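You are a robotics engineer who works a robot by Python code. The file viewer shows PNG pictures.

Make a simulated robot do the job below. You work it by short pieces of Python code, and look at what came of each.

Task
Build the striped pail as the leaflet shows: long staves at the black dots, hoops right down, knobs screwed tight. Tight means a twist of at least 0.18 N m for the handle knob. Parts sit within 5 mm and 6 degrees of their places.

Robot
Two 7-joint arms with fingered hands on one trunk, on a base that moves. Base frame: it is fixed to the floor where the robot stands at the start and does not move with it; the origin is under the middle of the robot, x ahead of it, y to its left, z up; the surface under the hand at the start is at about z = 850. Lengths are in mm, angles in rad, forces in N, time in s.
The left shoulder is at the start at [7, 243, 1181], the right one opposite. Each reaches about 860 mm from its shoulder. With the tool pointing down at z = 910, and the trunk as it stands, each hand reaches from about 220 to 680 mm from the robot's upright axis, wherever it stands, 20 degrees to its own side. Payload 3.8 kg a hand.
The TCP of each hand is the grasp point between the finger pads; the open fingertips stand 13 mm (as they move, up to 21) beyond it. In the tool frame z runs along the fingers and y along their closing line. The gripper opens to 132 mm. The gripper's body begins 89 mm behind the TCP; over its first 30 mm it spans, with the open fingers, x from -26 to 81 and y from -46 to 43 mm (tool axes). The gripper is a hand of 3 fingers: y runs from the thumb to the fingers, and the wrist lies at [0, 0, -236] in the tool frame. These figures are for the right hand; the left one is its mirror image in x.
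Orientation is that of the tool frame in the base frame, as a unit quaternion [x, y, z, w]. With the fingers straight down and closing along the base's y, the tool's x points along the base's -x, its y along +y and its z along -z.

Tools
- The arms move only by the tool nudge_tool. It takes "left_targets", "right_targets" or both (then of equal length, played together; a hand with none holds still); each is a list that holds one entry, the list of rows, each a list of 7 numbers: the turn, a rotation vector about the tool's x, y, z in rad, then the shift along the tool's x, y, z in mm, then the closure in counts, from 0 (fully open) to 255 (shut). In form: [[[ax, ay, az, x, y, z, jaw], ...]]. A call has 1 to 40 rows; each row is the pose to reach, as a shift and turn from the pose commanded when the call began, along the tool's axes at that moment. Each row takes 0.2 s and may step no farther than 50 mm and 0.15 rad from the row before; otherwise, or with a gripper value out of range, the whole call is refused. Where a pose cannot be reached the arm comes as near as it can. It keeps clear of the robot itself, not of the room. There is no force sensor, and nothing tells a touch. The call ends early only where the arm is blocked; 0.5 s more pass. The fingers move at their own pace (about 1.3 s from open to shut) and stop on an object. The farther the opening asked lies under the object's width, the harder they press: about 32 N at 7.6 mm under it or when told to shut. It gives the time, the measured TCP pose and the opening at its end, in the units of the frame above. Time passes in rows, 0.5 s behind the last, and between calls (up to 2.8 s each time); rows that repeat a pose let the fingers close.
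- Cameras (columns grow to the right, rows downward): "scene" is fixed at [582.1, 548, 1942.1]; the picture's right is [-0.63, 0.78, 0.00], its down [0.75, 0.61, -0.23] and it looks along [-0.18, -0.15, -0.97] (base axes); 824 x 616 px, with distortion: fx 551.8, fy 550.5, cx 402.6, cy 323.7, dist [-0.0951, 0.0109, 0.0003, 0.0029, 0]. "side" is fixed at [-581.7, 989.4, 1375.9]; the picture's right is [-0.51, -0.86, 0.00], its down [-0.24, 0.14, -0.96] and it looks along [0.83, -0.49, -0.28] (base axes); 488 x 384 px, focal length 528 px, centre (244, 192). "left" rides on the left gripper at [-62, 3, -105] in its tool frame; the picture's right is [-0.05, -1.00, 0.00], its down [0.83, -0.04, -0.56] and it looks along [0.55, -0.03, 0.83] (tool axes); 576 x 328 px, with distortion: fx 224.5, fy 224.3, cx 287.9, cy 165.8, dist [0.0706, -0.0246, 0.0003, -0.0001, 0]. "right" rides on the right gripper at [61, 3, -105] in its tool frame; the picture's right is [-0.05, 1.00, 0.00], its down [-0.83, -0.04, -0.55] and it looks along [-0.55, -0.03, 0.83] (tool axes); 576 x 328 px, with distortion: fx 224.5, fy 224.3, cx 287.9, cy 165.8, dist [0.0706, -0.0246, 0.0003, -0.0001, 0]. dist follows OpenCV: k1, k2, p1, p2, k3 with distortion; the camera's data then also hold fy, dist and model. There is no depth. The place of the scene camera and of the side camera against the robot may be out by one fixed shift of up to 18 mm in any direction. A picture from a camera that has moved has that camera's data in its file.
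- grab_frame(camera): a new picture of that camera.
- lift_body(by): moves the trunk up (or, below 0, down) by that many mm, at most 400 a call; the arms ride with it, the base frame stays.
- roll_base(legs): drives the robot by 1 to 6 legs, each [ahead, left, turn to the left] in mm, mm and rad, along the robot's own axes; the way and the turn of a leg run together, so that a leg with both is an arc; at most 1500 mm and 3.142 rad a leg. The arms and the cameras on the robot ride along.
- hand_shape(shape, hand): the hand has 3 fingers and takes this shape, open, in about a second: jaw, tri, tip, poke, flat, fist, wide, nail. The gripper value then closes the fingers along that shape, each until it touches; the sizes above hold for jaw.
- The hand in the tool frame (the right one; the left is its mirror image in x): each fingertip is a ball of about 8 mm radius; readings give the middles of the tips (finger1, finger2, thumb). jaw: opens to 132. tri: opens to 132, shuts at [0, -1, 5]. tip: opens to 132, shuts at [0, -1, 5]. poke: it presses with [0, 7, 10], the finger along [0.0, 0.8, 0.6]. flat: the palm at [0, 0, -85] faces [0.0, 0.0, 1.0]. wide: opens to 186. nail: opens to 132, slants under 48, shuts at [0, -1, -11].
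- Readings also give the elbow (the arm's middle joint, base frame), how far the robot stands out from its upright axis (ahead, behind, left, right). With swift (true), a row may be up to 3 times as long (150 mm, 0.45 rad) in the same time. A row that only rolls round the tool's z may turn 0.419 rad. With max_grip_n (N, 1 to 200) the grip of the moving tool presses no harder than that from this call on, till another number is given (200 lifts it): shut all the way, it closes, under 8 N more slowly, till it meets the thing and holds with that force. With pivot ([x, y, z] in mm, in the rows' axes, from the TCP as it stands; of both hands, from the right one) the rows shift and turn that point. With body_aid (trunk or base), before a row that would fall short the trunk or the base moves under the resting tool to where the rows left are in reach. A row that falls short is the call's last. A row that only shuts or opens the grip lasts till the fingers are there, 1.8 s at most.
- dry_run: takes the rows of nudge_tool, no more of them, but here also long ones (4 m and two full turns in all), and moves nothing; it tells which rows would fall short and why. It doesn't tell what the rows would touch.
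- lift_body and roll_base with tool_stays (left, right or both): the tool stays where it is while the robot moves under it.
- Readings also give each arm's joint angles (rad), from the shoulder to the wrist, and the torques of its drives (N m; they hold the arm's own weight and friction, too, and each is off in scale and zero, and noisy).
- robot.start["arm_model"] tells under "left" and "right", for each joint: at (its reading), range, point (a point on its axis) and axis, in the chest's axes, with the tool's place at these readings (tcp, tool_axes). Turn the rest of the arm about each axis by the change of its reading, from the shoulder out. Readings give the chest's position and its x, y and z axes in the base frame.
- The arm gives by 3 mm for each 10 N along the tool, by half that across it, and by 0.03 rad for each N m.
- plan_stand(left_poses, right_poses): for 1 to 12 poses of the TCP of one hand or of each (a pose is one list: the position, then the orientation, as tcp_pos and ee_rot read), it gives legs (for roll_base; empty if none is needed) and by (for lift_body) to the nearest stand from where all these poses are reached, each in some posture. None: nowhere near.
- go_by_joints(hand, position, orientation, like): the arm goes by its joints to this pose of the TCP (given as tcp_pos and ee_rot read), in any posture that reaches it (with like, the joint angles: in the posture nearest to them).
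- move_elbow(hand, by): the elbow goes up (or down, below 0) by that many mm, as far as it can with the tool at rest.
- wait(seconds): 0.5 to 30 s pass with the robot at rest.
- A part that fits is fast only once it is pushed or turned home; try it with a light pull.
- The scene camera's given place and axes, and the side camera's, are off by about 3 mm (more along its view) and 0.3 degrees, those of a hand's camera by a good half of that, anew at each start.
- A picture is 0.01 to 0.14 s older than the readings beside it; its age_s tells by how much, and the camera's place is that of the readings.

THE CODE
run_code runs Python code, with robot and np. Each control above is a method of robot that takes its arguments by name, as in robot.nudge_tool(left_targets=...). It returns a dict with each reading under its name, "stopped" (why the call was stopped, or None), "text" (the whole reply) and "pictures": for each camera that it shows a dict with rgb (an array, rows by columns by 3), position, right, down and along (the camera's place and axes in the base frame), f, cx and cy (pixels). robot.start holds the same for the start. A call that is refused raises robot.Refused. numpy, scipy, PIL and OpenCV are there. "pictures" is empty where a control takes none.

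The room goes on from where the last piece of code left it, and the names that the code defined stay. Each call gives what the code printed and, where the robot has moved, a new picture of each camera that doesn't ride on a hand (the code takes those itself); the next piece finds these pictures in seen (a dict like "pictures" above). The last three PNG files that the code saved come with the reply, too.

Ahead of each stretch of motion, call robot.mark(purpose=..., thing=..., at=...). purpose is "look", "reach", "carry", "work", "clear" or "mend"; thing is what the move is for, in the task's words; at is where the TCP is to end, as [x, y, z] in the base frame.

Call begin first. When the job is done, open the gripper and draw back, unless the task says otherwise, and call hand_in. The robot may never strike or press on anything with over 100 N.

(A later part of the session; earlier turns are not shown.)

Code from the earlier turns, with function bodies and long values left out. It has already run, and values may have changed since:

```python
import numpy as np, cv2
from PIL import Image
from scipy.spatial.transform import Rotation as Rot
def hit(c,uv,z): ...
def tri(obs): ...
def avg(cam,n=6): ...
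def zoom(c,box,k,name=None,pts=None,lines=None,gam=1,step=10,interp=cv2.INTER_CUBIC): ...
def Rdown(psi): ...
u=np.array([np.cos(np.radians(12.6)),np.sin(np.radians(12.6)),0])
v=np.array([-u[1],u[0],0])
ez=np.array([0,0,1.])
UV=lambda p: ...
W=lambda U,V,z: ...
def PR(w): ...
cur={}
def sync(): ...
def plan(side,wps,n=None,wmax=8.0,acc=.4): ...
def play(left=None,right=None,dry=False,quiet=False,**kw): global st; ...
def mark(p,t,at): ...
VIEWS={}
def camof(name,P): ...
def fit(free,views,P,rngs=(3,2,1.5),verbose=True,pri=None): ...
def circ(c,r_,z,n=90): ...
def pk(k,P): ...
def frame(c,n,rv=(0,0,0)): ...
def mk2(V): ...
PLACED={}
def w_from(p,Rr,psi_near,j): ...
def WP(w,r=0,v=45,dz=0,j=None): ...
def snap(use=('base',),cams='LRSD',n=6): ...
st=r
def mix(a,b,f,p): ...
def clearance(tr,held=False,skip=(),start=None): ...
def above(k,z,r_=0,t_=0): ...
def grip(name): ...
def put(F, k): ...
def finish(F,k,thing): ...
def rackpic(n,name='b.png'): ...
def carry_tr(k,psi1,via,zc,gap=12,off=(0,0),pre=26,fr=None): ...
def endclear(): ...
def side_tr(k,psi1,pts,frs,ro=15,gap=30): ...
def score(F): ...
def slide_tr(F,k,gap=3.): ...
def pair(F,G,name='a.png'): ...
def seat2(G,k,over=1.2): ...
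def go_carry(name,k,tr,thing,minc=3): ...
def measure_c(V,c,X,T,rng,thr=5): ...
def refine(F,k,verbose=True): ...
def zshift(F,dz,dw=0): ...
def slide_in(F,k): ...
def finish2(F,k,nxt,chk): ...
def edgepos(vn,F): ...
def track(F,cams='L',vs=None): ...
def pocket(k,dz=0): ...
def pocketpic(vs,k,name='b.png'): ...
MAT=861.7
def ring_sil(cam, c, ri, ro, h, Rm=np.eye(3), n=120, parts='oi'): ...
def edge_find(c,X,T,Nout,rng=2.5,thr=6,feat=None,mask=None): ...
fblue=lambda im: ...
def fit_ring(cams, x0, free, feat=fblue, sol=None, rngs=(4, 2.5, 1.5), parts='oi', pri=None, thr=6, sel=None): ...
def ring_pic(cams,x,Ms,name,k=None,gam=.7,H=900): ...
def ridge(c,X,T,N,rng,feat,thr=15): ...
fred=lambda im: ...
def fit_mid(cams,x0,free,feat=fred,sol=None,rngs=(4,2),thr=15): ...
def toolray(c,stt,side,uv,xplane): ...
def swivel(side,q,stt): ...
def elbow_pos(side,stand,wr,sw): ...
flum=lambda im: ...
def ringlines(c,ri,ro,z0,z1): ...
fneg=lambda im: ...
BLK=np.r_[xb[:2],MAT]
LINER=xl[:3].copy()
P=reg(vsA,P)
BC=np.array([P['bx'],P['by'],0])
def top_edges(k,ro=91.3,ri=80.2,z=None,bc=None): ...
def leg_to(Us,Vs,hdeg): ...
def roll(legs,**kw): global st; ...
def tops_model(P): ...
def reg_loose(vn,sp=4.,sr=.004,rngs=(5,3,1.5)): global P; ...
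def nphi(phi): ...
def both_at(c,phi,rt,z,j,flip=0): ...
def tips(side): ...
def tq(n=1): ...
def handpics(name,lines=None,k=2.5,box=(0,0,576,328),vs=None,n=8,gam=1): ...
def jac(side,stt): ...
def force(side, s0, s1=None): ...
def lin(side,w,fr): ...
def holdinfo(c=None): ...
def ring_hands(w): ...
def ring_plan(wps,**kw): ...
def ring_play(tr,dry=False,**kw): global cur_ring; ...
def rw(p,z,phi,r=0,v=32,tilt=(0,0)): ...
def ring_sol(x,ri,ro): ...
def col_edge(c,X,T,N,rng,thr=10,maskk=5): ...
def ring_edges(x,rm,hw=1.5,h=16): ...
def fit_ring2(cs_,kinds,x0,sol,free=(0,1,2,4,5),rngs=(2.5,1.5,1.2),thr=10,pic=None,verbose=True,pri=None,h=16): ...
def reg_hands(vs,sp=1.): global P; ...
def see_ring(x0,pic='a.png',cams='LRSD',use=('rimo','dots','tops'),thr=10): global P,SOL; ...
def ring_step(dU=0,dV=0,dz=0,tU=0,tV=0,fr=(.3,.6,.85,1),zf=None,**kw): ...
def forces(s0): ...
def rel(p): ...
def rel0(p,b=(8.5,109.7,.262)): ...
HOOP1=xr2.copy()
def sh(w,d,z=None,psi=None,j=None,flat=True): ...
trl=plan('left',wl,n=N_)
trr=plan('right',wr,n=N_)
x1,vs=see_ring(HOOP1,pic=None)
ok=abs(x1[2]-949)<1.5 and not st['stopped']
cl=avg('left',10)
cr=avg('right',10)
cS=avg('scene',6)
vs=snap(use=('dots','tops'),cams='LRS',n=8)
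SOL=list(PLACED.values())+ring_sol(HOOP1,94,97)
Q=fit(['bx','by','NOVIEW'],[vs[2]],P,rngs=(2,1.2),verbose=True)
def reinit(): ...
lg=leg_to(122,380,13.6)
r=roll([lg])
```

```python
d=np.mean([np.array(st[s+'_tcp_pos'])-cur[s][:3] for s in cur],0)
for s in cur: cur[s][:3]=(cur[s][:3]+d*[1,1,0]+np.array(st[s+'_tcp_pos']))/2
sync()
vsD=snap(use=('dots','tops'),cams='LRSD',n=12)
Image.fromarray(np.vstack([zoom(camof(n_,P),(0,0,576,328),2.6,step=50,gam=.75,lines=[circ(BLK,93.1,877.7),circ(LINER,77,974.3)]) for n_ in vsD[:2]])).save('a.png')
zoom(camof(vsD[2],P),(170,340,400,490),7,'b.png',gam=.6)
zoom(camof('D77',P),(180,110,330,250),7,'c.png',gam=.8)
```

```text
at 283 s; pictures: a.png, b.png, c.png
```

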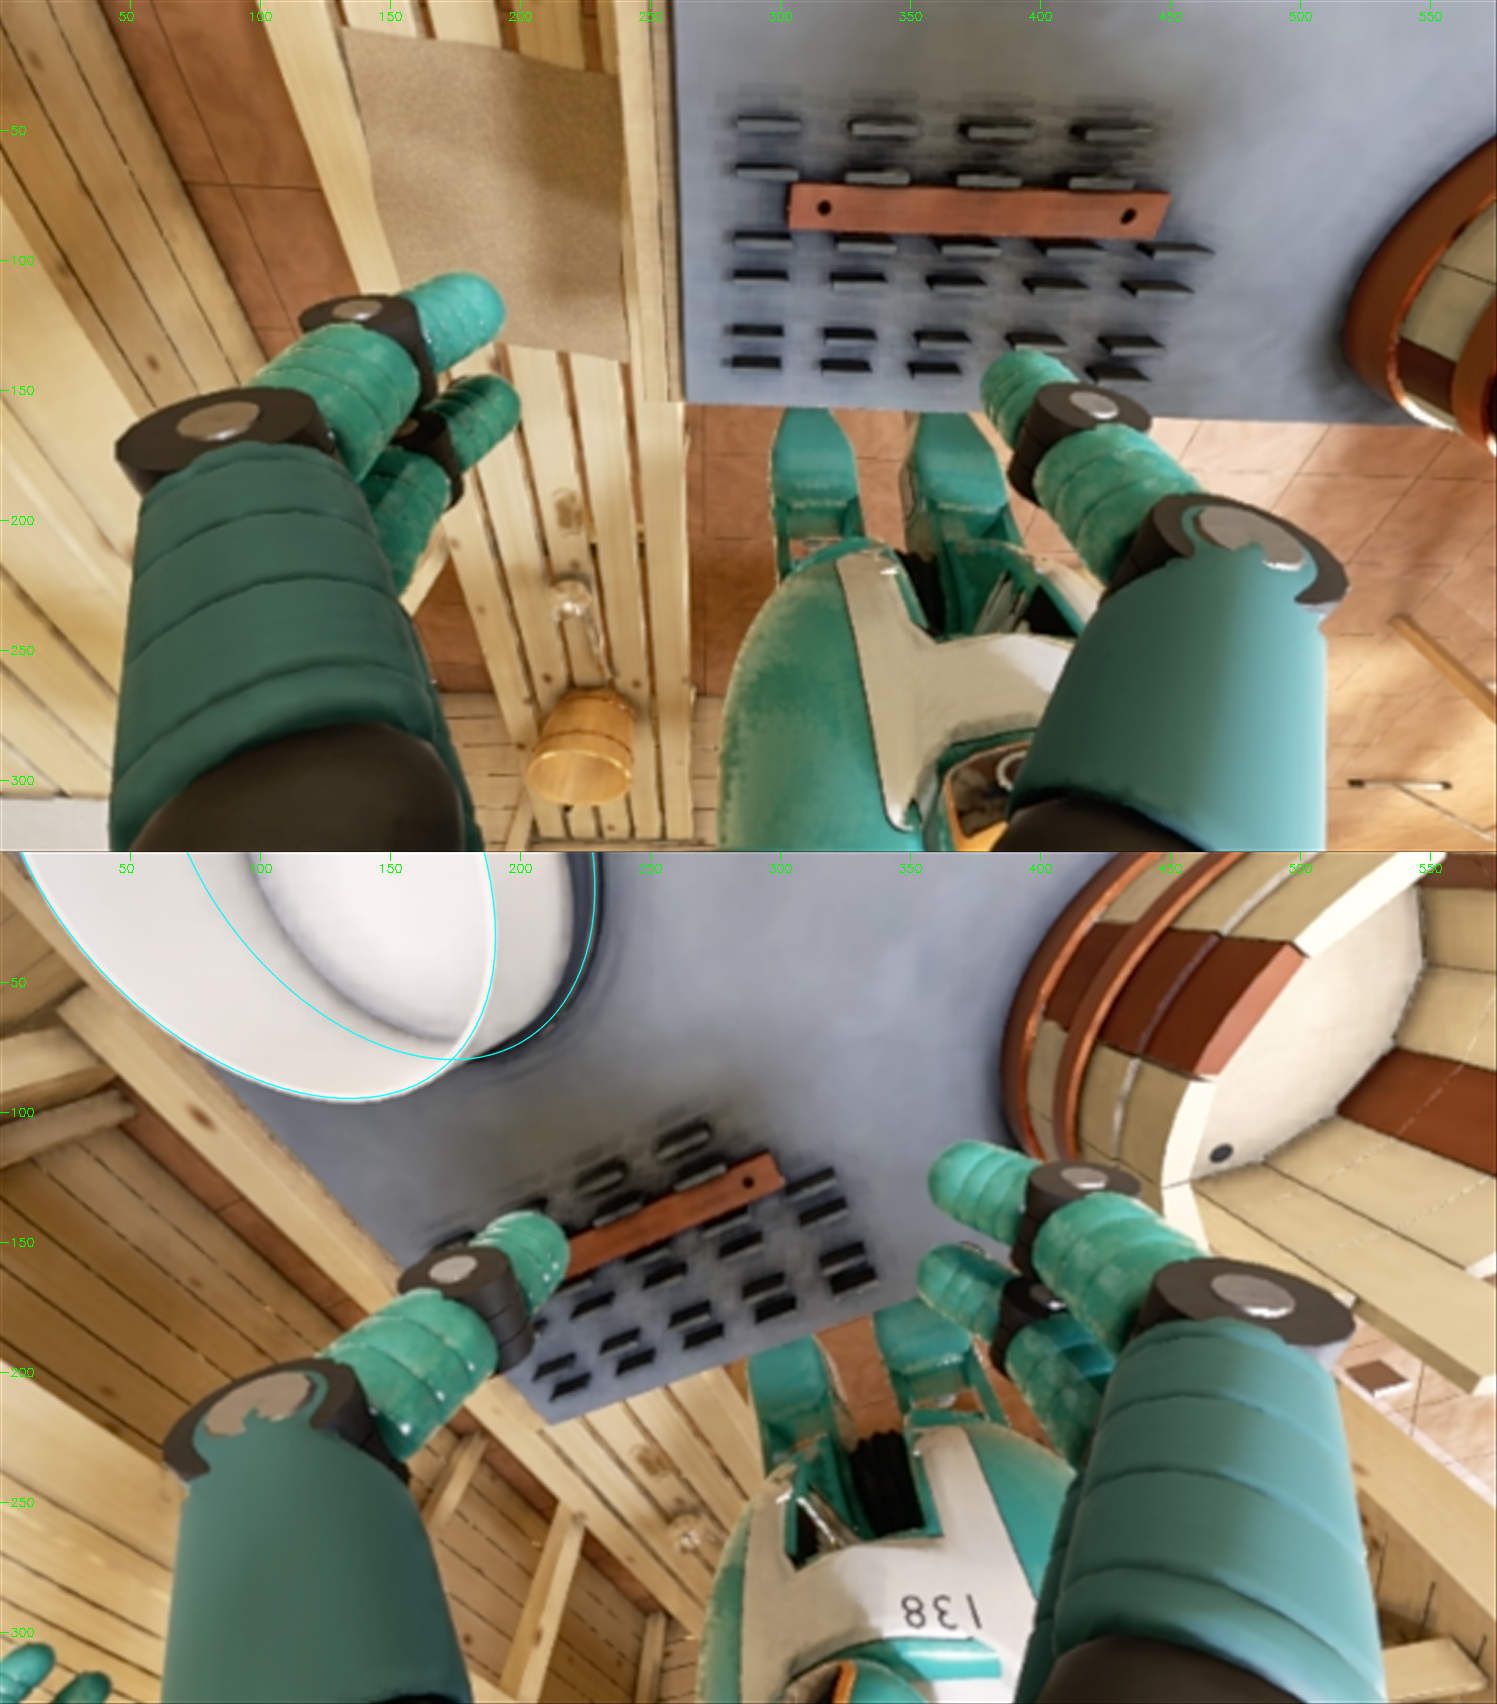

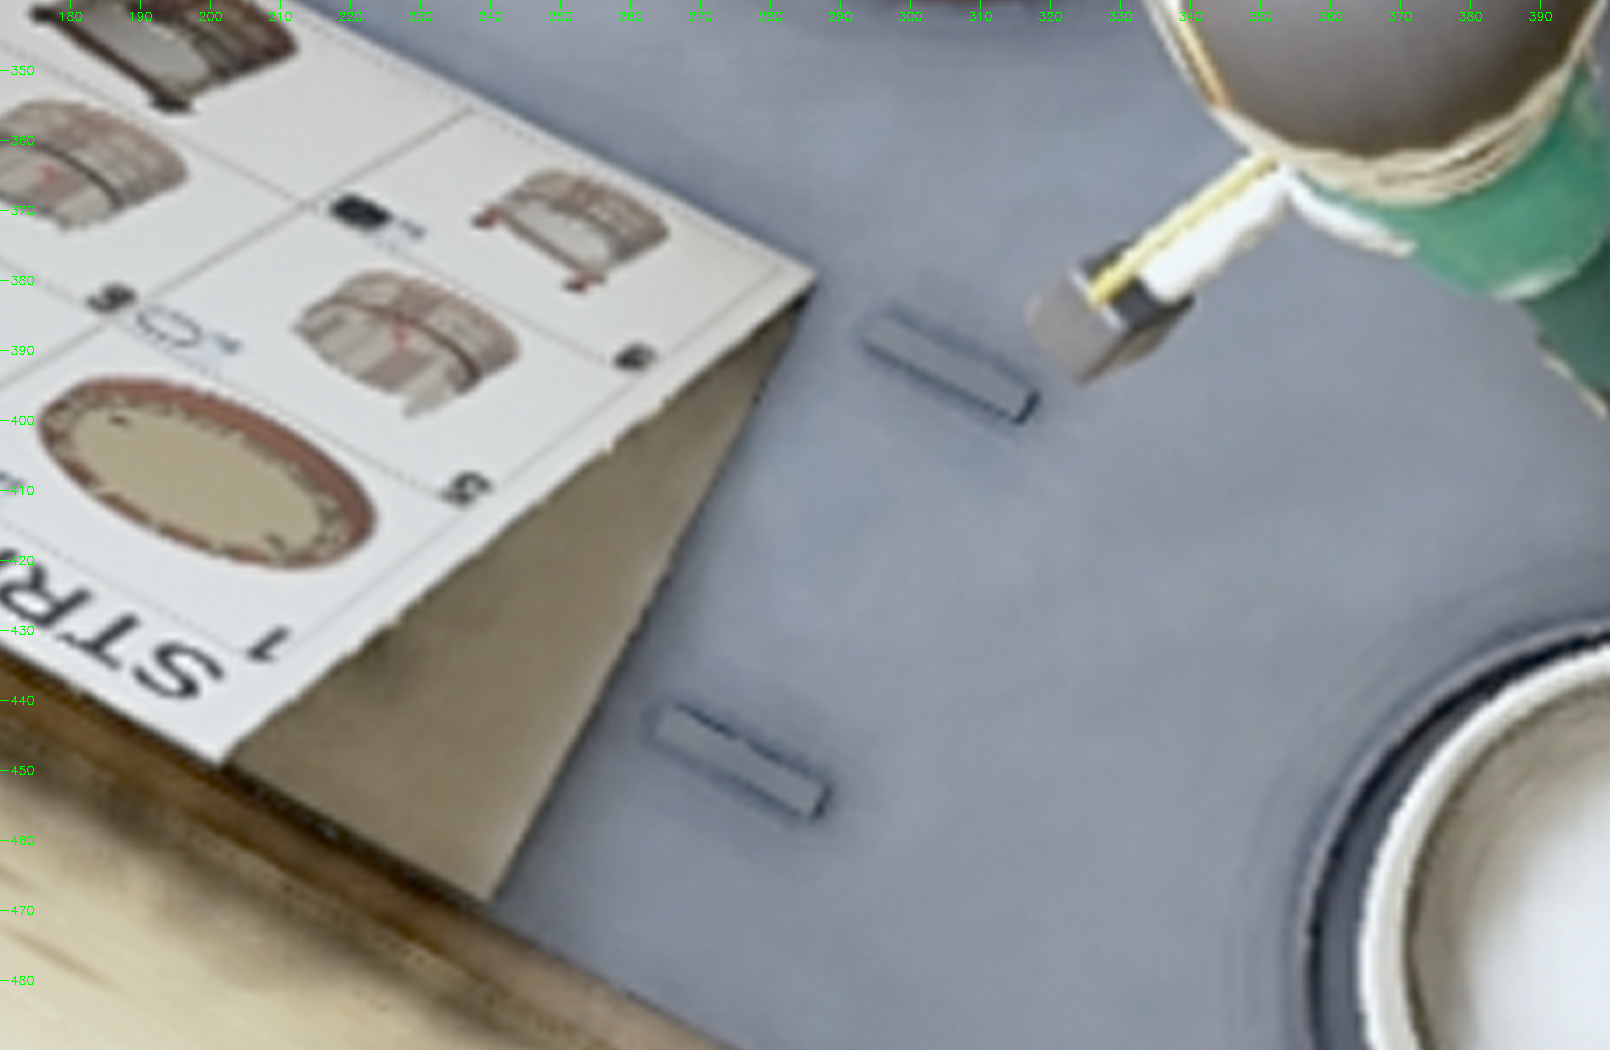

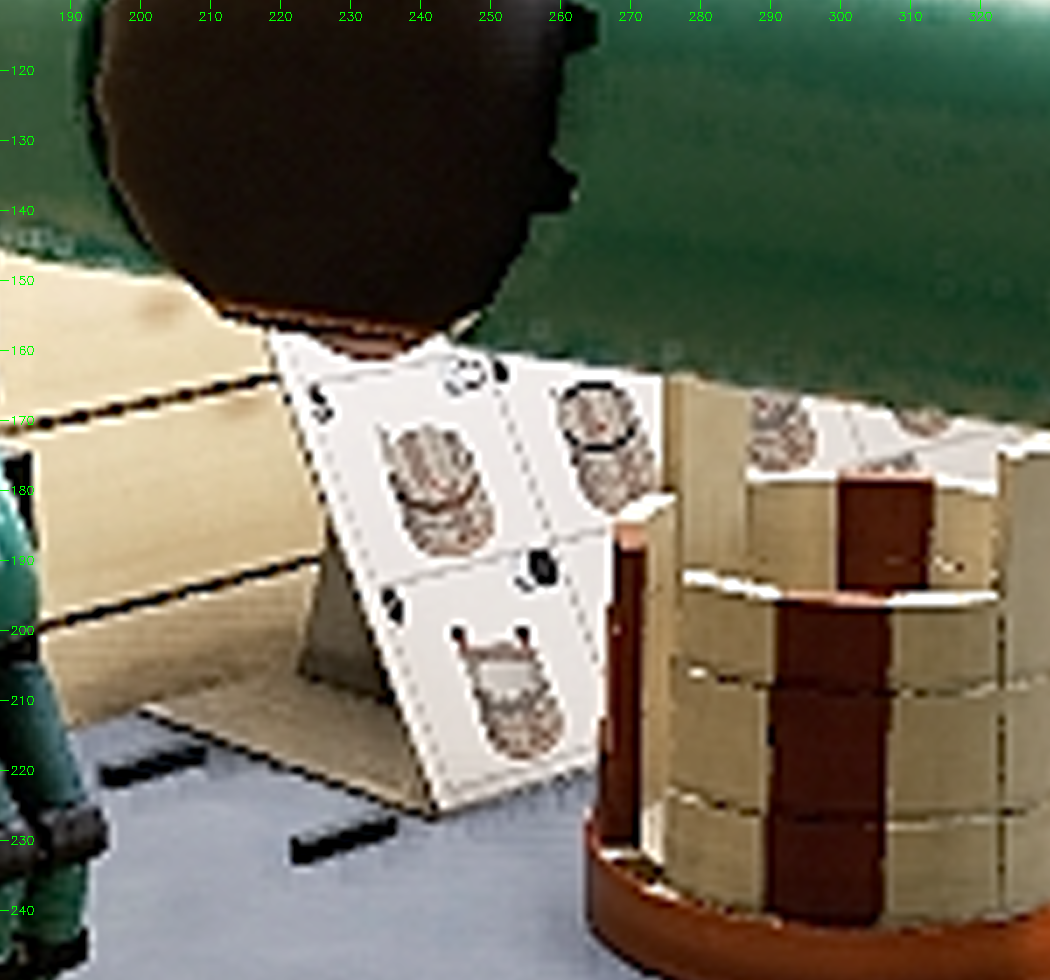

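```python
cs=camof(vsD[2],P); cd=camof('D77',P)
print('leaflet foot',UV(hit(cs,np.array([286.5,379]),MAT+2)),UV(hit(cs,np.array([240.,468.5]),MAT+2)),UV(hit(cd,np.array([242.5,226.5]),MAT)))
print('leaflet top',[UV(tri([(cs,np.array([201.,449.5])),(camof('D69',P),np.array([207.5,127.]))])[0])])
print('rails',[UV(hit(cs,np.array(p_),MAT+6)) for p_ in((295,386.),(317,398.),(265,443.),(288,454.))])
# black hoop: right hand pushes with the backs of two fingers, left with the back of its thumb
TV=-4.5; Rt=Rot.from_rotvec(np.radians(TV)*v); tilt=(TV*v)[:2]
def blk_hands(w,gap):
    # w: ring contact centre x,y,z, phi, extra tilt ; gap = radial clearance (negative = squeeze)
    n_=nphi(w[3]); Rp=Rot.from_rotvec(np.radians([w[4],w[5],0])); out=[]
    for sg,tip,rr in((1,np.array([0,-75,4.]),94.6+8.8),(-1,np.array([0,74.2,5.3]),np.sqrt(102.6**2-144))):
        Rh=Rp*Rot.from_rotvec(np.radians(TV)*n_)*Rdown(w[3]+12.6-90); c=w[:3]+Rp.apply(n_*sg*(rr+gap))
        out.append(w_from(c-Rh.apply(tip),Rh,12.6,0))
    return out
cB=np.r_[BLK[:2],MAT+11.6,90,0,0,0]
gl,gr=blk_hands(cB,6.)
print(UV(gl[:3]),gl[3:],UV(gr[:3]),gr[3:], 'wrist',UV(gr[:3]+PR(gr).apply([0,0,-236])))
a=cur['left'].copy(); b=cur['right'].copy(); print(UV(a[:3]),a[3:],UV(b[:3]),b[3:])
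wl=[WP(mix(a,gl,1,np.r_[gl[:2]+v[:2]*8,1010]),r=60,v=40),WP(gl,dz=40,r=10),WP(gl,v=18)]
wr=[WP(mix(b,gr,.62,W(640,272,1060)),r=30),WP(mix(b,gr,1,np.r_[gr[:2]-u[:2]*14,965]),r=22),WP(gr,dz=36,r=10),WP(gr,v=18)]
wr[0]['w'][6]=60
N_=max(len(plan('left',wl)),len(plan('right',wr,wmax=8.4))); trl=plan('left',wl,n=N_); trr=plan('right',wr,n=N_,wmax=8.4)
print(N_,play(left=trl,right=trr,dry=True))
def handpts(w,side):
    j=w[6]; y=74.2*(1-j/255)+8*j/255; sx=1 if side=='right' else -1; f=j/255
    L=[((x,y,5),8) for x in(-12,12)]+[((0,-y,4),9),((0,-(69*(1-f)+25*f),-22+11*f),11),((0,-(56*(1-f)+50*f),-52+11*f),14)]+[((x,64*(1-f)+30*f,-27+18*f),11) for x in(-12,12)]+[((x,53*(1-f)+46*f,-56+14*f),14) for x in(-12,12)]
    L+=[((sx*64,3,-105),19),((sx*40,3,-120),12)]+[((0,yy,zz),28) for yy in(-18,16) for zz in(-105,-135)]+[((0,0,zz),36) for zz in(-180,-236)]
    return w[:3]+PR(w).apply(np.array([l[0] for l in L],float)),np.array([l[1] for l in L],float)
def cyl_d(X,c,r_,z0,z1):
    dr_=np.linalg.norm(X[:,:2]-c[:2],axis=1)-r_; dz=np.maximum(X[:,2]-z1,z0-X[:,2]); return np.where((dr_<0)&(dz<0),np.maximum(dr_,dz),np.hypot(np.maximum(dr_,0),np.maximum(dz,0)))
def leaf_d(X):
    Uu,Vv=X@u,X@v; dV=Vv-150; dn=(-(Uu-675)*275+(X[:,2]-MAT)*105)/np.hypot(275,105); dz=X[:,2]-1145
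    D=np.c_[dV,dn,dz]; return np.where((D<0).all(1),D.max(1),np.linalg.norm(np.maximum(D,0),axis=1))
for side,t_ in(('left',trl),('right',trr)):
    o=[]
    for w in t_:
        X,R_=handpts(w,side); o.append([(cyl_d(X,LINER,77.3,MAT,974.5)-R_).min(),(leaf_d(X)-R_).min(),(X[:,2]-R_).min()-MAT,(cyl_d(X,BC,100,MAT,1086)-R_).min()])
    print(side,np.min(o,0).round(1),np.argmin(o,0))
```

```text
leaflet foot [662.9 140.7 863.7] [854.2 142.3 863.7] [671.3 136.6 861.7]
leaflet top [array([ 814.9,  142. , 1127.5])]
rails [array([667.6, 163.2, 867.7]), array([669.1, 212.7, 867.7]), array([789.8, 163.4, 867.7]), array([788. , 212.8, 867.7])]
[729.8 617.4 877.3] [12.6    0.982 -4.392  0.   ] [729.7 250.9 878.6] [12.6    0.982 -4.392  0.   ] wrist [ 711.2  250.9 1113.9]
[ 530.1  567.  1118.9] [11.689  0.244 -0.078 60.   ] [ 590.5  314.6 1116.4] [170.559   0.101  -0.461 110.   ]
25 every row is in reach
left fingertips at the last pose, as now bent (base frame): [[576.0, 821.0, 874.0], [553.0, 816.0, 872.0], [589.0, 704.0, 875.0]]
right fingertips at the last pose, as now bent (base frame): [[637.0, 446.0, 876.0], [660.0, 452.0, 877.0], [668.0, 358.0, 877.0]]
left [ 21.2 384.2   1.7 306.8] [19 19 24  0]
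right [24.6 17.7  3.  69.7] [19 22 24 15]
at 283 s; pictures: scene, side
```

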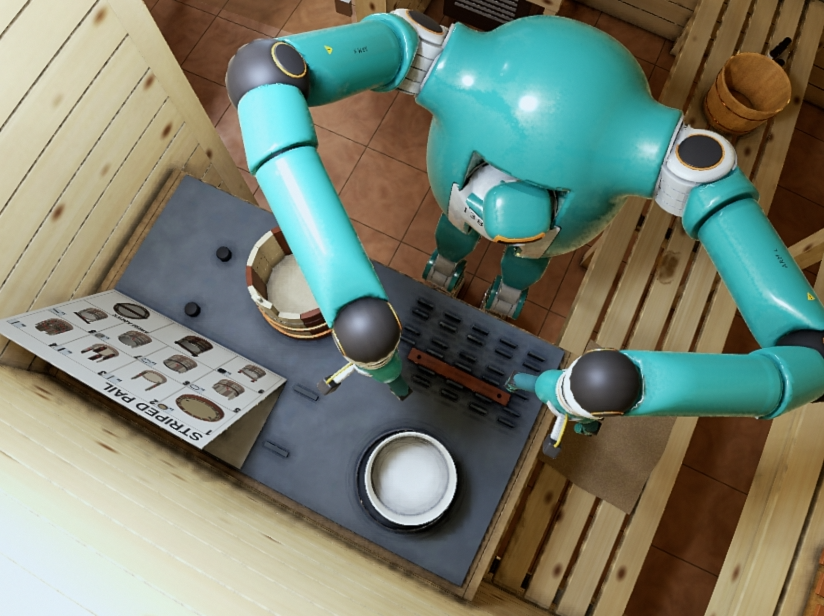

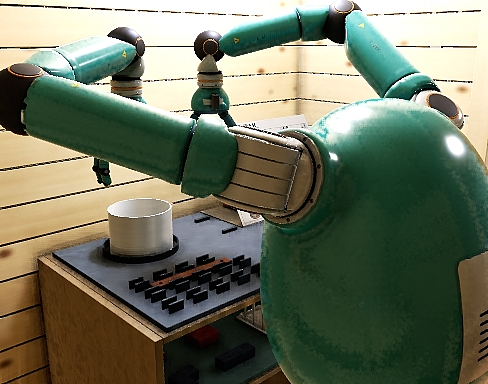

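```python
mark('reach','black hoop',gr); play(left=trl,right=trr)
for s in('left','right'): T_=tips(s); print(s,st[s+'_fingertips'],'r',np.linalg.norm((T_-BLK)[:,:2],axis=1).round(1),'h',(T_[:,2]-MAT).round(1),st[s+'_joint torques'])
ST0=st; vs=snap(use=(),cams='LRS',n=10); handpics('a.png',[circ(BLK,93.1,877.7),circ(LINER,77,974.3)],vs=vs,gam=.7)
```

```text
25 rows
t 288.9 stopped None base [30.5, 393.8, 0.24] chest [12.5, 392.0, 1184.5]
left UV [729.  618.2 878.6] err [-0.9  0.6  1.3] rot [-0.12 -0.24 -0.19] open 129.3 elbow [ 437.2  736.1 1161.2] q [1.438, 0.707, -1.297, 0.937, -1.635, 1.353, -1.073]
right UV [730.2 251.6 881.5] err [0.3 0.8 2.9] rot [ 0.11 -0.22 -0.07] open 131.1 elbow [ 467.2  136.3 1247.5] q [1.85, 0.496, -2.208, 0.923, -0.819, 0.984, 2.11]
left [[-11.5, 73.5, 4.7], [12.2, 72.2, 5.2], [-1.1, -74.9, 4.0]] r [258.9 257.7 110.3] h [12.9 10.5 13.2] [18.1, 6.34, 4.37, -0.41, -0.15, -0.22, -0.06]
right [[11.2, 74.1, 4.2], [-12.2, 73.7, 4.3], [-0.1, -74.7, 3.9]] r [107.8 108.4 256.1] h [14.8 16.6 15.8] [21.1, 6.39, 3.72, -4.18, -0.01, -0.01, 0.16]
at 289 s; pictures: scene, side, a.png
```

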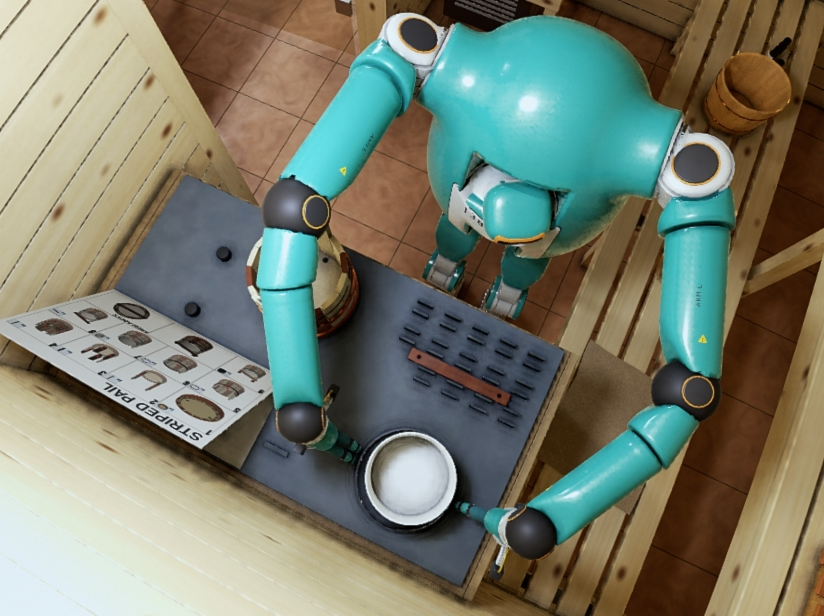

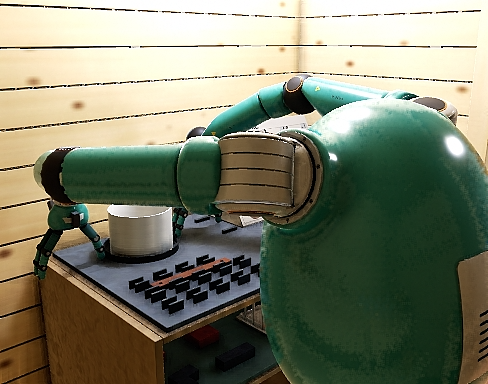

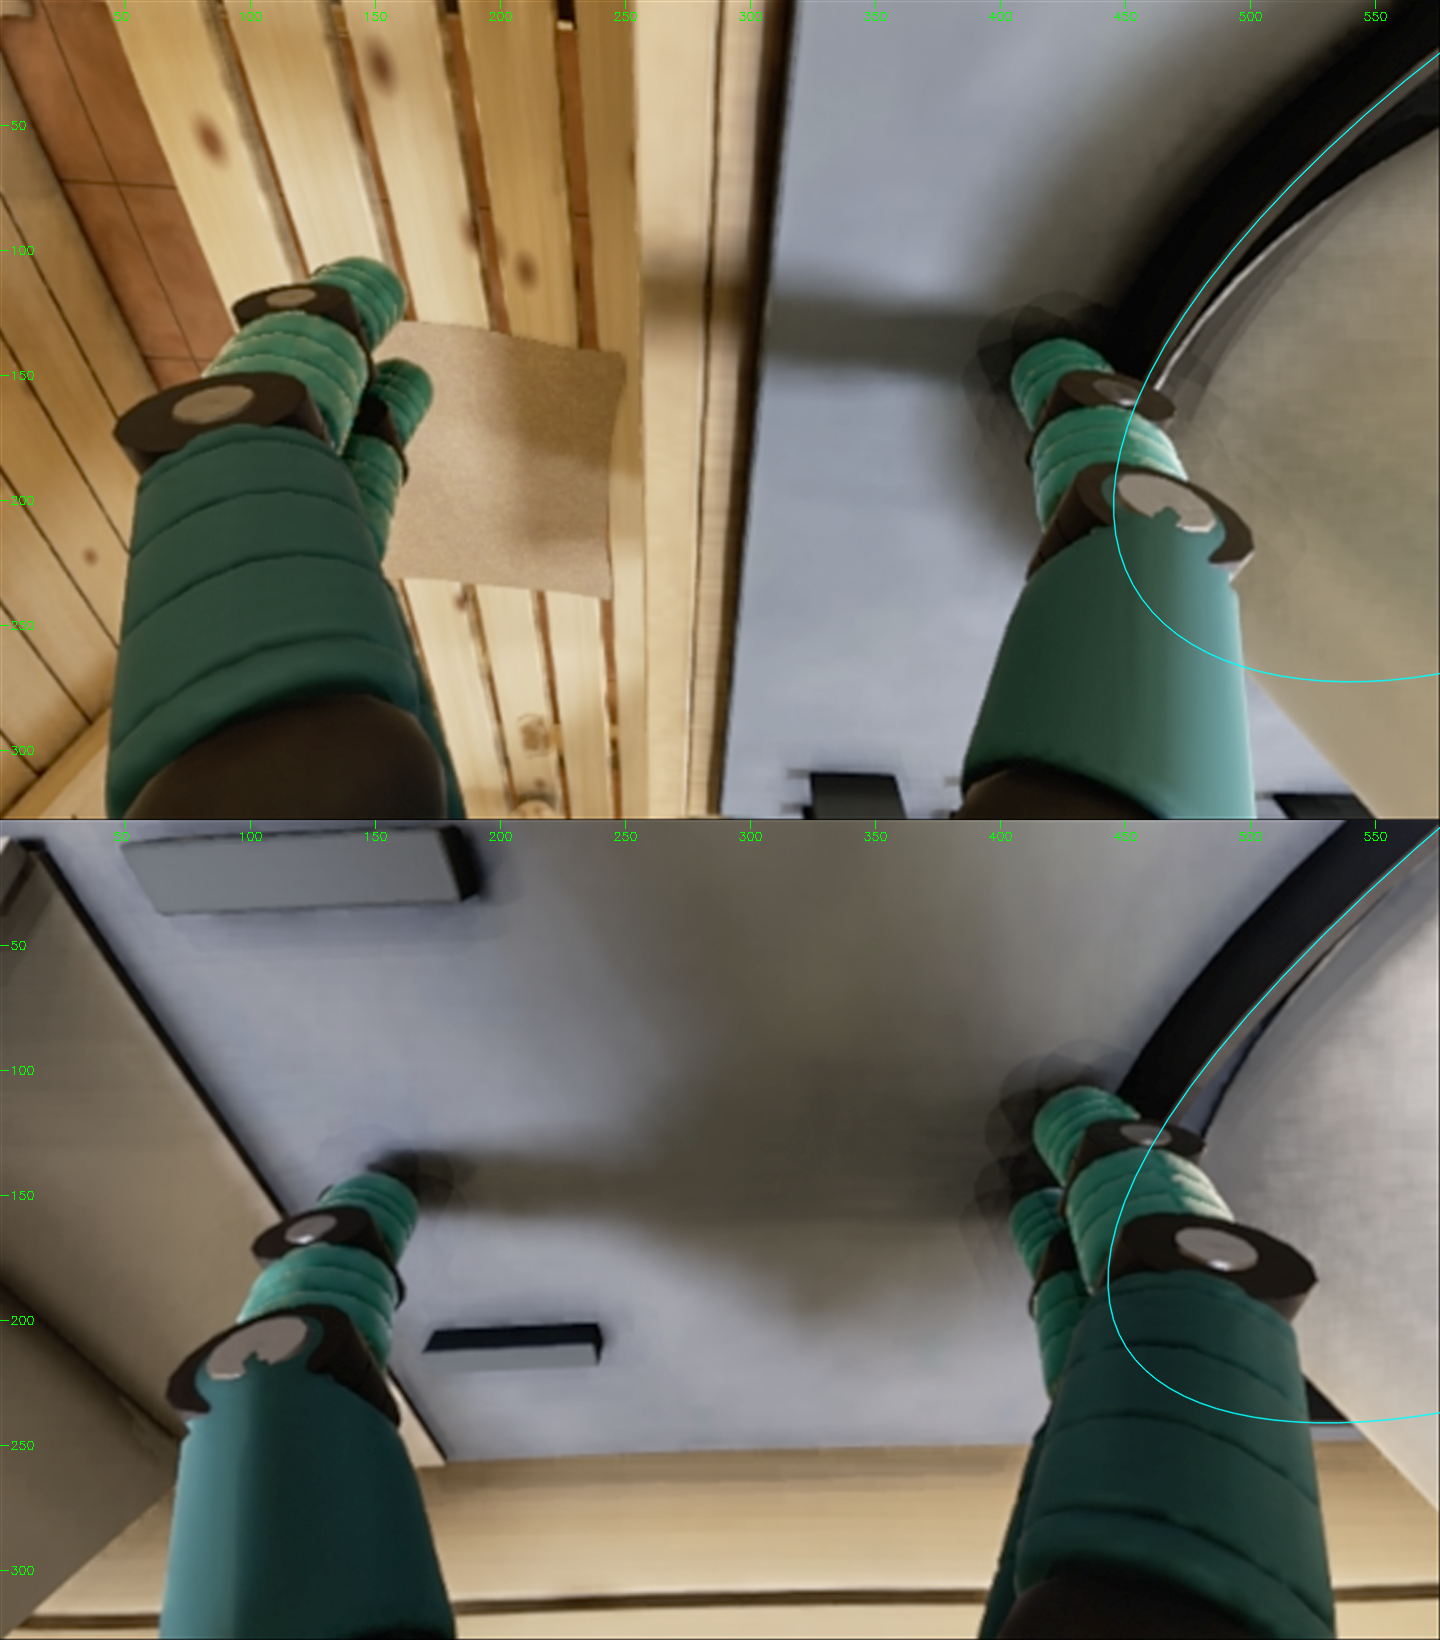

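```python
LIN=[(frame(np.r_[LINER[:2],LINER[2]+.5],np.array([1.,0,0])),[(circ((0,0),78.5,0,37)[:-1,:2],0,112)])]
cs_=[dict(camof(n_,P)) for n_ in vs]
for c in cs_: c['rgb']=(255*(c['rgb']/255.)**.6).astype(np.uint8)
for i in(0,1):
    x=fit_ring2([cs_[i]],['LRS'[i]],[*BLK[:2],877.7,93.1,0,0],LIN,free=(0,1,2),rngs=(4,2.5,1.5),thr=5,pri={0:(BLK[0],1),1:(BLK[1],1)},pic='ab'[i]+'.png'); print(UV(x[:3]),UV(BLK))
x=fit_ring2(cs_[2:],'S',[*BLK[:2],877.7,93.1,0,0],LIN,free=(0,1,3),rngs=(1.5,1),thr=5); print(UV(x[:3]),x[3])
Image.fromarray(np.hstack([zoom(cs_[0],(420,0,576,200),5,lines=[circ(BLK,r_,z) for r_,z in((94.6,877.7),(91.6,877.7),(94.6,MAT))]),zoom(cs_[1],(420,0,576,200),5,lines=[circ(BLK,r_,z) for r_,z in((94.6,877.7),(91.6,877.7),(94.6,MAT))])])).save('c.png')
```

```text
ring off [242.8 337.3] bottom 863.5 tilt U,V [0. 0.] [('L', 57, -0.25, 0.31)]
[730.  433.8 879.5] [730.1 433.  861.7]
ring off [243.3 337.5] bottom 861.7 tilt U,V [0. 0.] [('R', 45, -0.12, 0.42)]
[730.6 433.9 877.7] [730.1 433.  861.7]
ring off [242.6 335. ] bottom 861.7 tilt U,V [0. 0.] [('S', 118, 0.01, 0.12)]
[729.8 431.5 877.7] 92.35794858960006
at 289 s; pictures: a.png, b.png, c.png
```

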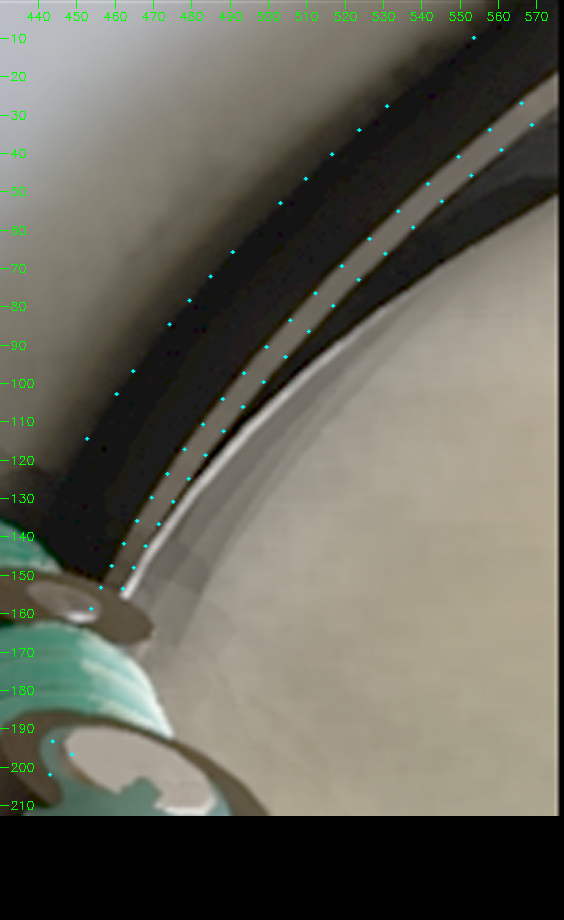

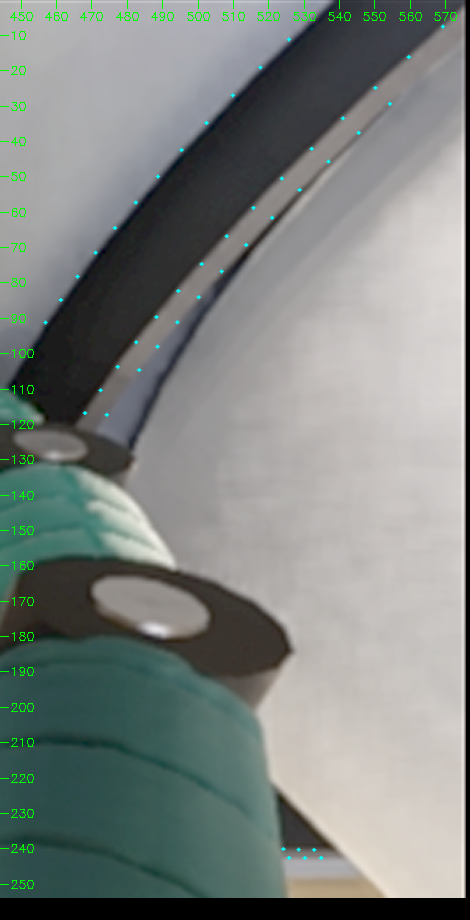

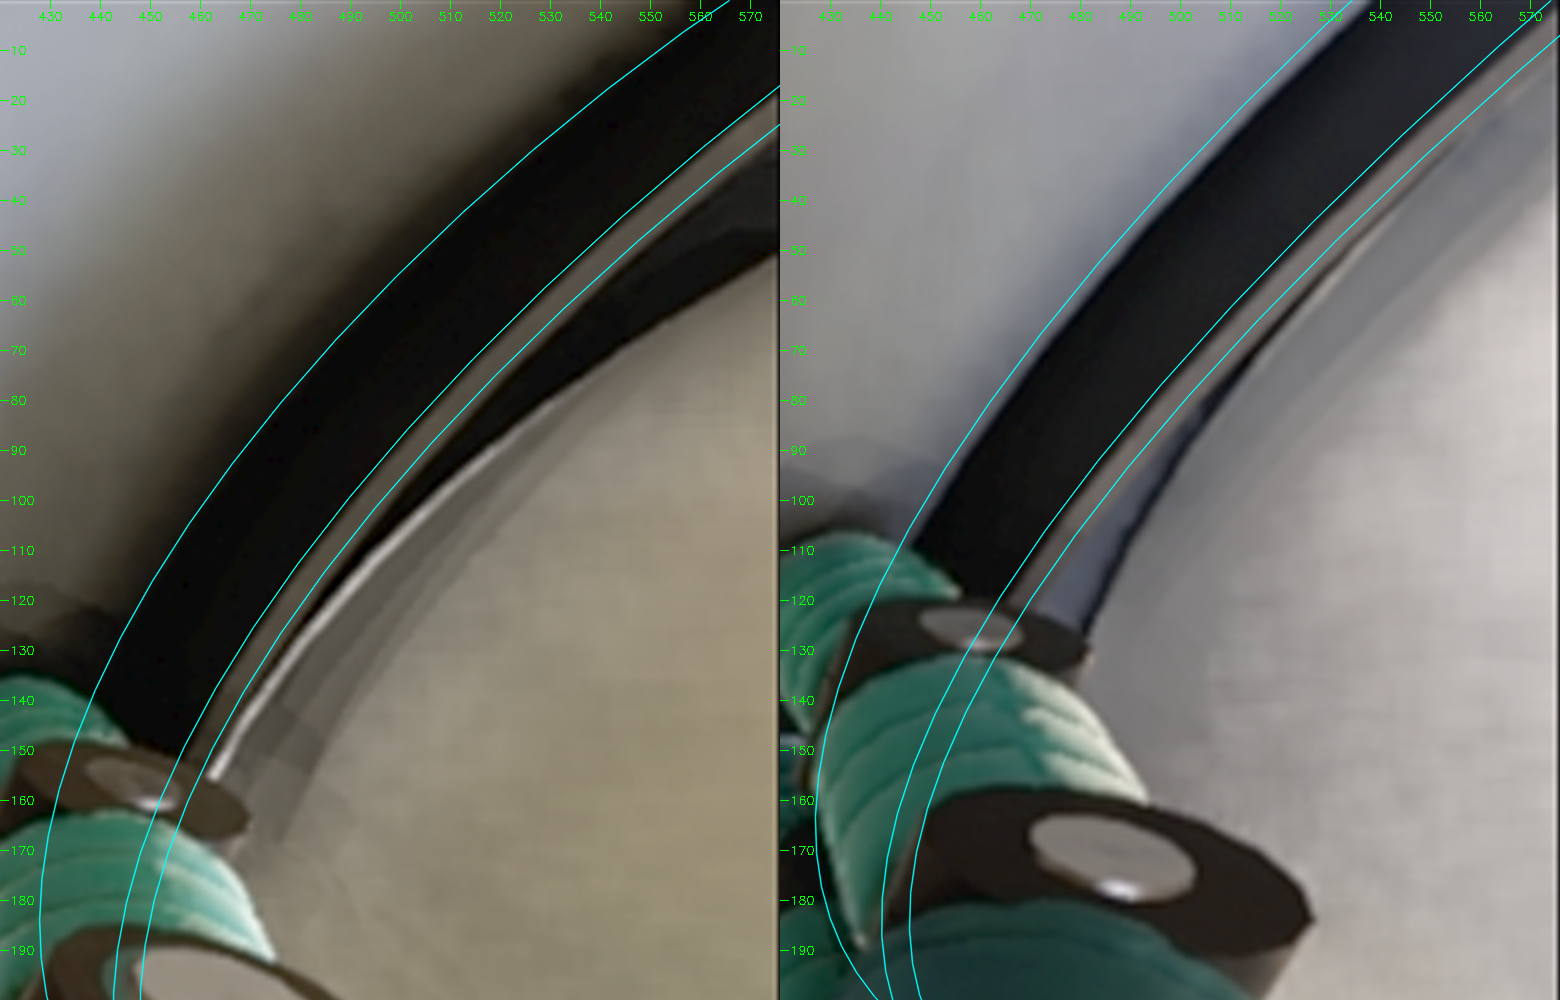

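```python
OFF={'left':np.array([0,0,-1.2]),'right':np.array([0,0,-3.6])}; GAP=-7.5
def ring_hands(w,gap=None):
    out=blk_hands(w,GAP if gap is None else gap)
    for h,s in zip(out,('left','right')): h[:3]+=OFF[s]
    return out
H=[ring_hands(cB,g) for g in(3,-1,-5,GAP)]
play(left=np.array([h[0] for h in H]),right=np.array([h[1] for h in H])); cur_ring=cB.copy()
def holdinfo():
    for s in('left','right'):
        T_=tips(s); print(s,st[s+'_fingertips'],'z',T_[:,2].round(1),'F',UV(force(s,ST0)))
    print('tip span',np.linalg.norm(tips('left')[2]-tips('right')[:2].mean(0)).round(1))
holdinfo()
```

```text
4 rows
t 290.1 stopped None base [30.5, 393.8, 0.24] chest [12.2, 391.8, 1184.5]
left UV [727.2 607.  878.9] err [-3.2  2.5  2.8] rot [-0.02 -0.12 -0.19] open 129.5 elbow [ 436.   723.9 1155.5] q [1.443, 0.689, -1.299, 0.939, -1.641, 1.354, -1.051]
right UV [731.3 262.2 879.3] err [ 2.1 -1.8  4.3] rot [ 0.01 -0.34 -0.07] open 130.5 elbow [ 465.8  145.7 1241.3] q [1.841, 0.464, -2.203, 0.887, -0.815, 0.997, 2.115]
left [[-11.5, 73.5, 4.7], [12.2, 72.2, 5.2], [0.4, -71.1, 6.2]] z [875.1 872.7 872.7] F [ 0.4 -4.  -0.4]
right [[12.5, 69.7, 6.8], [-12.8, 69.3, 6.2], [-0.1, -74.7, 3.9]] z [871.4 874.1 875.5] F [ 0.8  5.6 -1.9]
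tip span 204.3
at 290 s; pictures: scene, side
```

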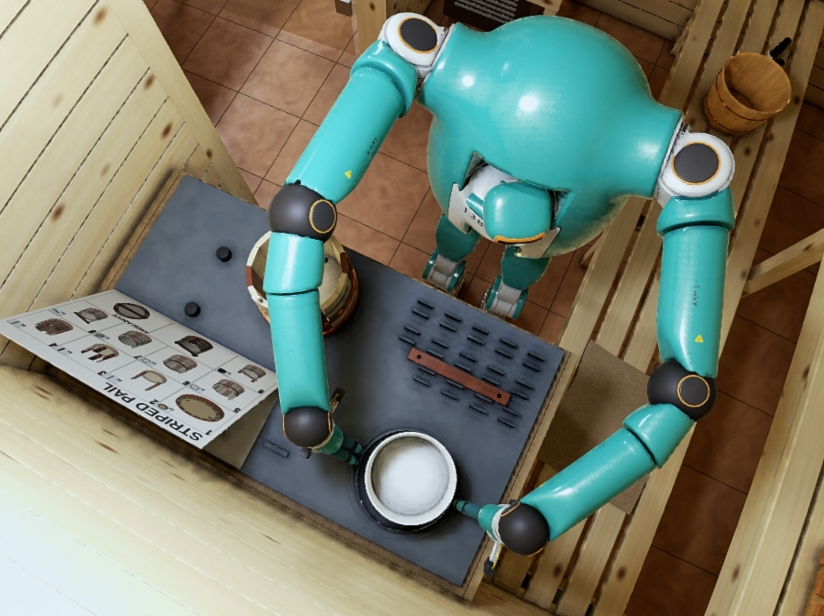

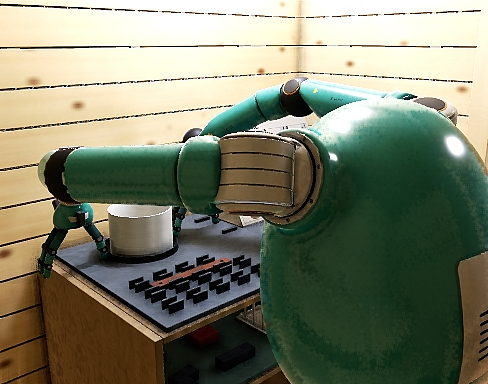

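```python
GAP=-11.
def cw(dU,dV,dz): return cB+np.r_[(dU*u+dV*v)[:2],dz,0,0,0,0]
H=[ring_hands(cw(0,0,.4),-9.5),ring_hands(cw(0,0,1))]+[ring_hands(cw(*x)) for x in((-.5,0,4),(-3,1,12),(-6,2,22),(-7,2.3,27))]
mark('carry','black hoop',np.r_[BC[:2]-v[:2]*168,995]); play(left=np.array([h[0] for h in H]),right=np.array([h[1] for h in H])); cur_ring=cw(-7,2.3,27)
holdinfo(); vs=snap(use=(),cams='LRSD',n=10)
cs_=[dict(camof(n_,P)) for n_ in vs]
for c in cs_: c['rgb']=(255*(c['rgb']/255.)**.6).astype(np.uint8)
x=fit_ring2(cs_,'LRSD',[*cur_ring[:2],877.7+27,92.9,0,0],LIN,rngs=(4,2.5,1.5),thr=6,pic='a.png'); print(UV(x[:3]),UV(cur_ring[:3]))
```

```text
6 rows
t 291.8 stopped None base [30.5, 393.8, 0.24] chest [12.6, 392.0, 1184.5]
left UV [720.5 611.8 903.4] err [-4.2  8.4  0.3] rot [0.76 0.09 0.19] open 128.5 elbow [ 434.1  738.5 1171.1] q [1.47, 0.744, -1.295, 1.028, -1.637, 1.4, -1.0]
right UV [722.5 262.  904.3] err [ 1.6 -8.   2.3] rot [-0.55 -0.41 -0.32] open 130.8 elbow [ 461.6  139.7 1262.8] q [1.906, 0.497, -2.21, 0.97, -0.822, 1.007, 2.157]
left [[-11.5, 73.5, 4.7], [12.2, 72.2, 5.2], [0.3, -72.1, 5.1]] z [900.6 898.2 897.3] F [  0.4 -14.1   0.8]
right [[11.7, 72.6, 5.8], [-11.7, 72.8, 6.2], [-0.1, -74.7, 3.9]] z [896.7 898.3 901.2] F [ 0.7 14.5 -0.6]
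tip span 205.1
ring off [237.  337.9] bottom 888.0 tilt U,V [-0.87 -1.99] [('L', 19, 0.33, 0.33), ('R', 30, 0.0, 0.26), ('S', 147, 0.28, 0.52), ('D', 150, 0.07, 0.35)]
[724.2 434.4 904. ] [723.1 435.3 900.3]
at 292 s; pictures: scene, side
```

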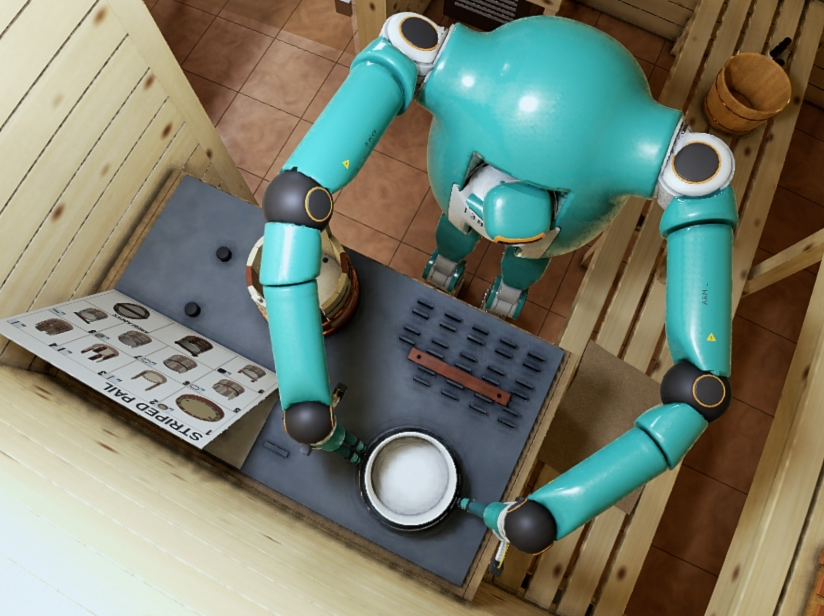

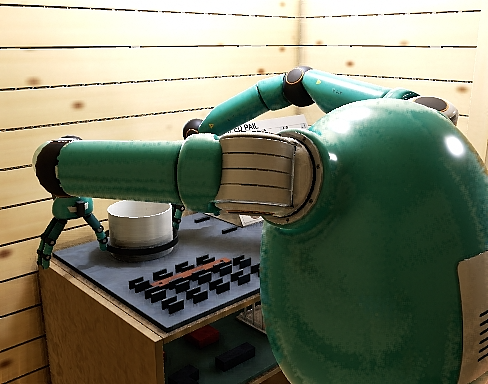

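```python
tl=(1.5*v+.6*u)[:2]; c0=np.r_[LINER[:2]+u[:2]*.5,0]
tr=ring_plan([rw(c0,1012,90,r=22,tilt=tl,v=30),rw(W(668,412,0),1118,90,r=30,tilt=tl,v=34),rw(BC,1118,90,r=8,tilt=tl,v=36),rw(BC,1104,90,tilt=tl,v=14)])
print(len(tr),ring_play(tr,dry=True).split('\n')[0])
def pail_d(X):
    d=cyl_d(X,BC,94,MAT,1010.5)
    for k in(0,7):
        c_,n_,_=pk(k,P); d=np.minimum(d,cyl_d(X,c_+n_*5.3,4,MAT,1086))
        for t_ in(-14,0,14): d=np.minimum(d,cyl_d(X,c_+n_*5+np.cross(ez,n_)*t_,7.5,MAT,1061))
    return d
o=[]
for w in tr:
    row=[]
    for side,h in zip(('left','right'),ring_hands(w)):
        X,R_=handpts(h,side); row+=[(cyl_d(X,LINER,77.3,MAT,974.5)-R_).min(),(leaf_d(X)-R_).min(),(pail_d(X)-R_).min()]
    X=circ(w,93,w[2]-10.5); row+=[cyl_d(X,LINER,77.3,MAT,974.5).min(),pail_d(X).min()]; o.append(row)
print(np.min(o,0).round(1),np.argmin(o,0))
```

```text
21 every row is in reach
[  6.1 245.1  84.3   6.5  37.   26.1  12.8   8.3] [ 0 15 20  3  0 15  0 20]
at 292 s; pictures: scene, side
```

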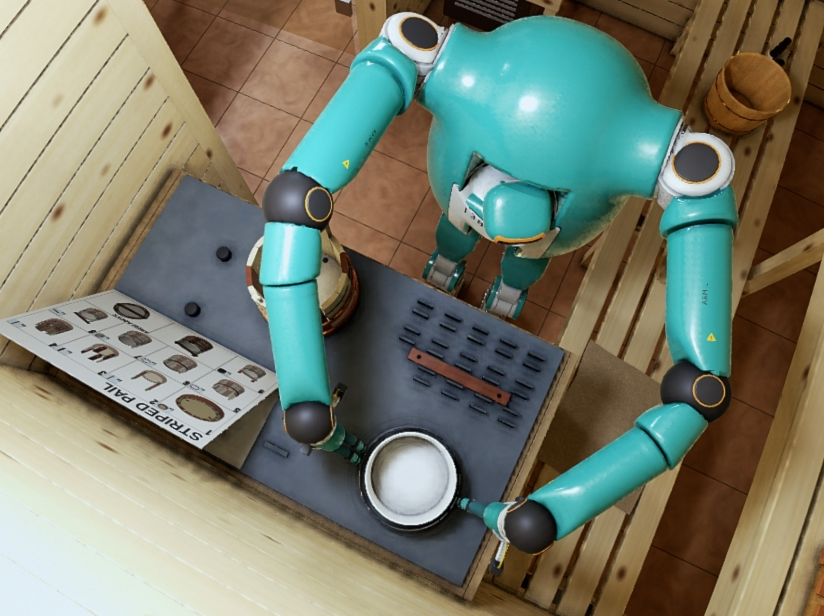

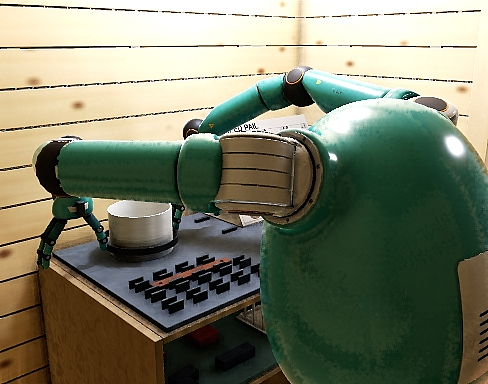

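```python
ring_play(tr); holdinfo()
H1=ring_sol(HOOP1,94,97)
def see_ring(x0,pic='a.png',cams='LRS',use=('dots','tops'),thr=6,gam=.6,rngs=(4,2.5,1.5),pri=None):
    global P,SOL,CS_
    vs=snap(use=use,cams=cams,n=12); x=np.array(x0,float); SOL=list(PLACED.values())+ring_sol(x,x[3]-3,x[3]+3)+H1
    if 'S' in cams:
        Q=fit(['bx','by','NOVIEW'],[n_ for n_ in vs if n_[0]=='S'],P,rngs=(2,1.2),verbose=False); print('pail by scene',np.round([Q[k]-P[k] for k in('bx','by')],2),end=' ')
    reg_hands(vs); CS_=[dict(camof(n_,P)) for n_ in vs]; kinds=[n_[0] for n_ in vs]
    for c in CS_: c['rgb']=(255*(c['rgb']/255.)**gam).astype(np.uint8)
    x=fit_ring2(CS_,kinds,x,list(PLACED.values()),pic=pic,thr=thr,rngs=rngs,pri=pri); return x,vs
xr,vs=see_ring([*BC[:2],1108,92.9,0,0])
Image.fromarray(np.vstack([zoom(c,(0,0,576,328),2.5,step=50) for c in CS_[:2]])).save('b.png')
```

```text
21 rows
t 296.5 stopped None base [30.5, 393.8, 0.24] chest [11.8, 391.5, 1184.8]
left UV [ 486.   272.7 1109. ] err [-3.   8.4  0.5] rot [ 1.27 -0.16  0.44] open 130.4 elbow [ 433.5  557.1 1304.4] q [1.998, 0.323, -1.19, 1.438, -1.344, 1.71, -0.021]
right UV [ 486.1  -77.  1105.5] err [ 1.  -8.3  1.5] rot [-0.63 -0.47 -0.65] open 130.8 elbow [ 187.5 -154.7 1311.2] q [2.368, 1.871, -2.087, 1.847, -1.264, 1.585, 1.948]
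left [[-12.3, 73.4, 5.7], [12.2, 72.2, 5.2], [-0.2, -73.5, 5.2]] z [1106.4 1105.3 1101.5] F [  1.1 -24.3  -1.7]
right [[11.7, 72.6, 5.8], [-12.0, 73.6, 5.0], [-0.1, -74.7, 3.9]] z [1098.9 1101.1 1101.8] F [ 2.3 25.7 -9.9]
tip span 203.3
pail by scene [-0.13  0.48] L99 [-1.0, 0.2, -0.3, -0.3, -1.2, -0.7] R99 [0.2, -0.7, -0.4, -0.2, -0.2, 0.4] 
ring off [0.7 1. ] bottom 1091.6 tilt U,V [2.17 1.27] [('L', 79, -0.14, 0.58), ('R', 64, -0.21, 0.31), ('S', 128, -0.1, 0.18)]
at 296 s; pictures: scene, side, a.png, b.png
```

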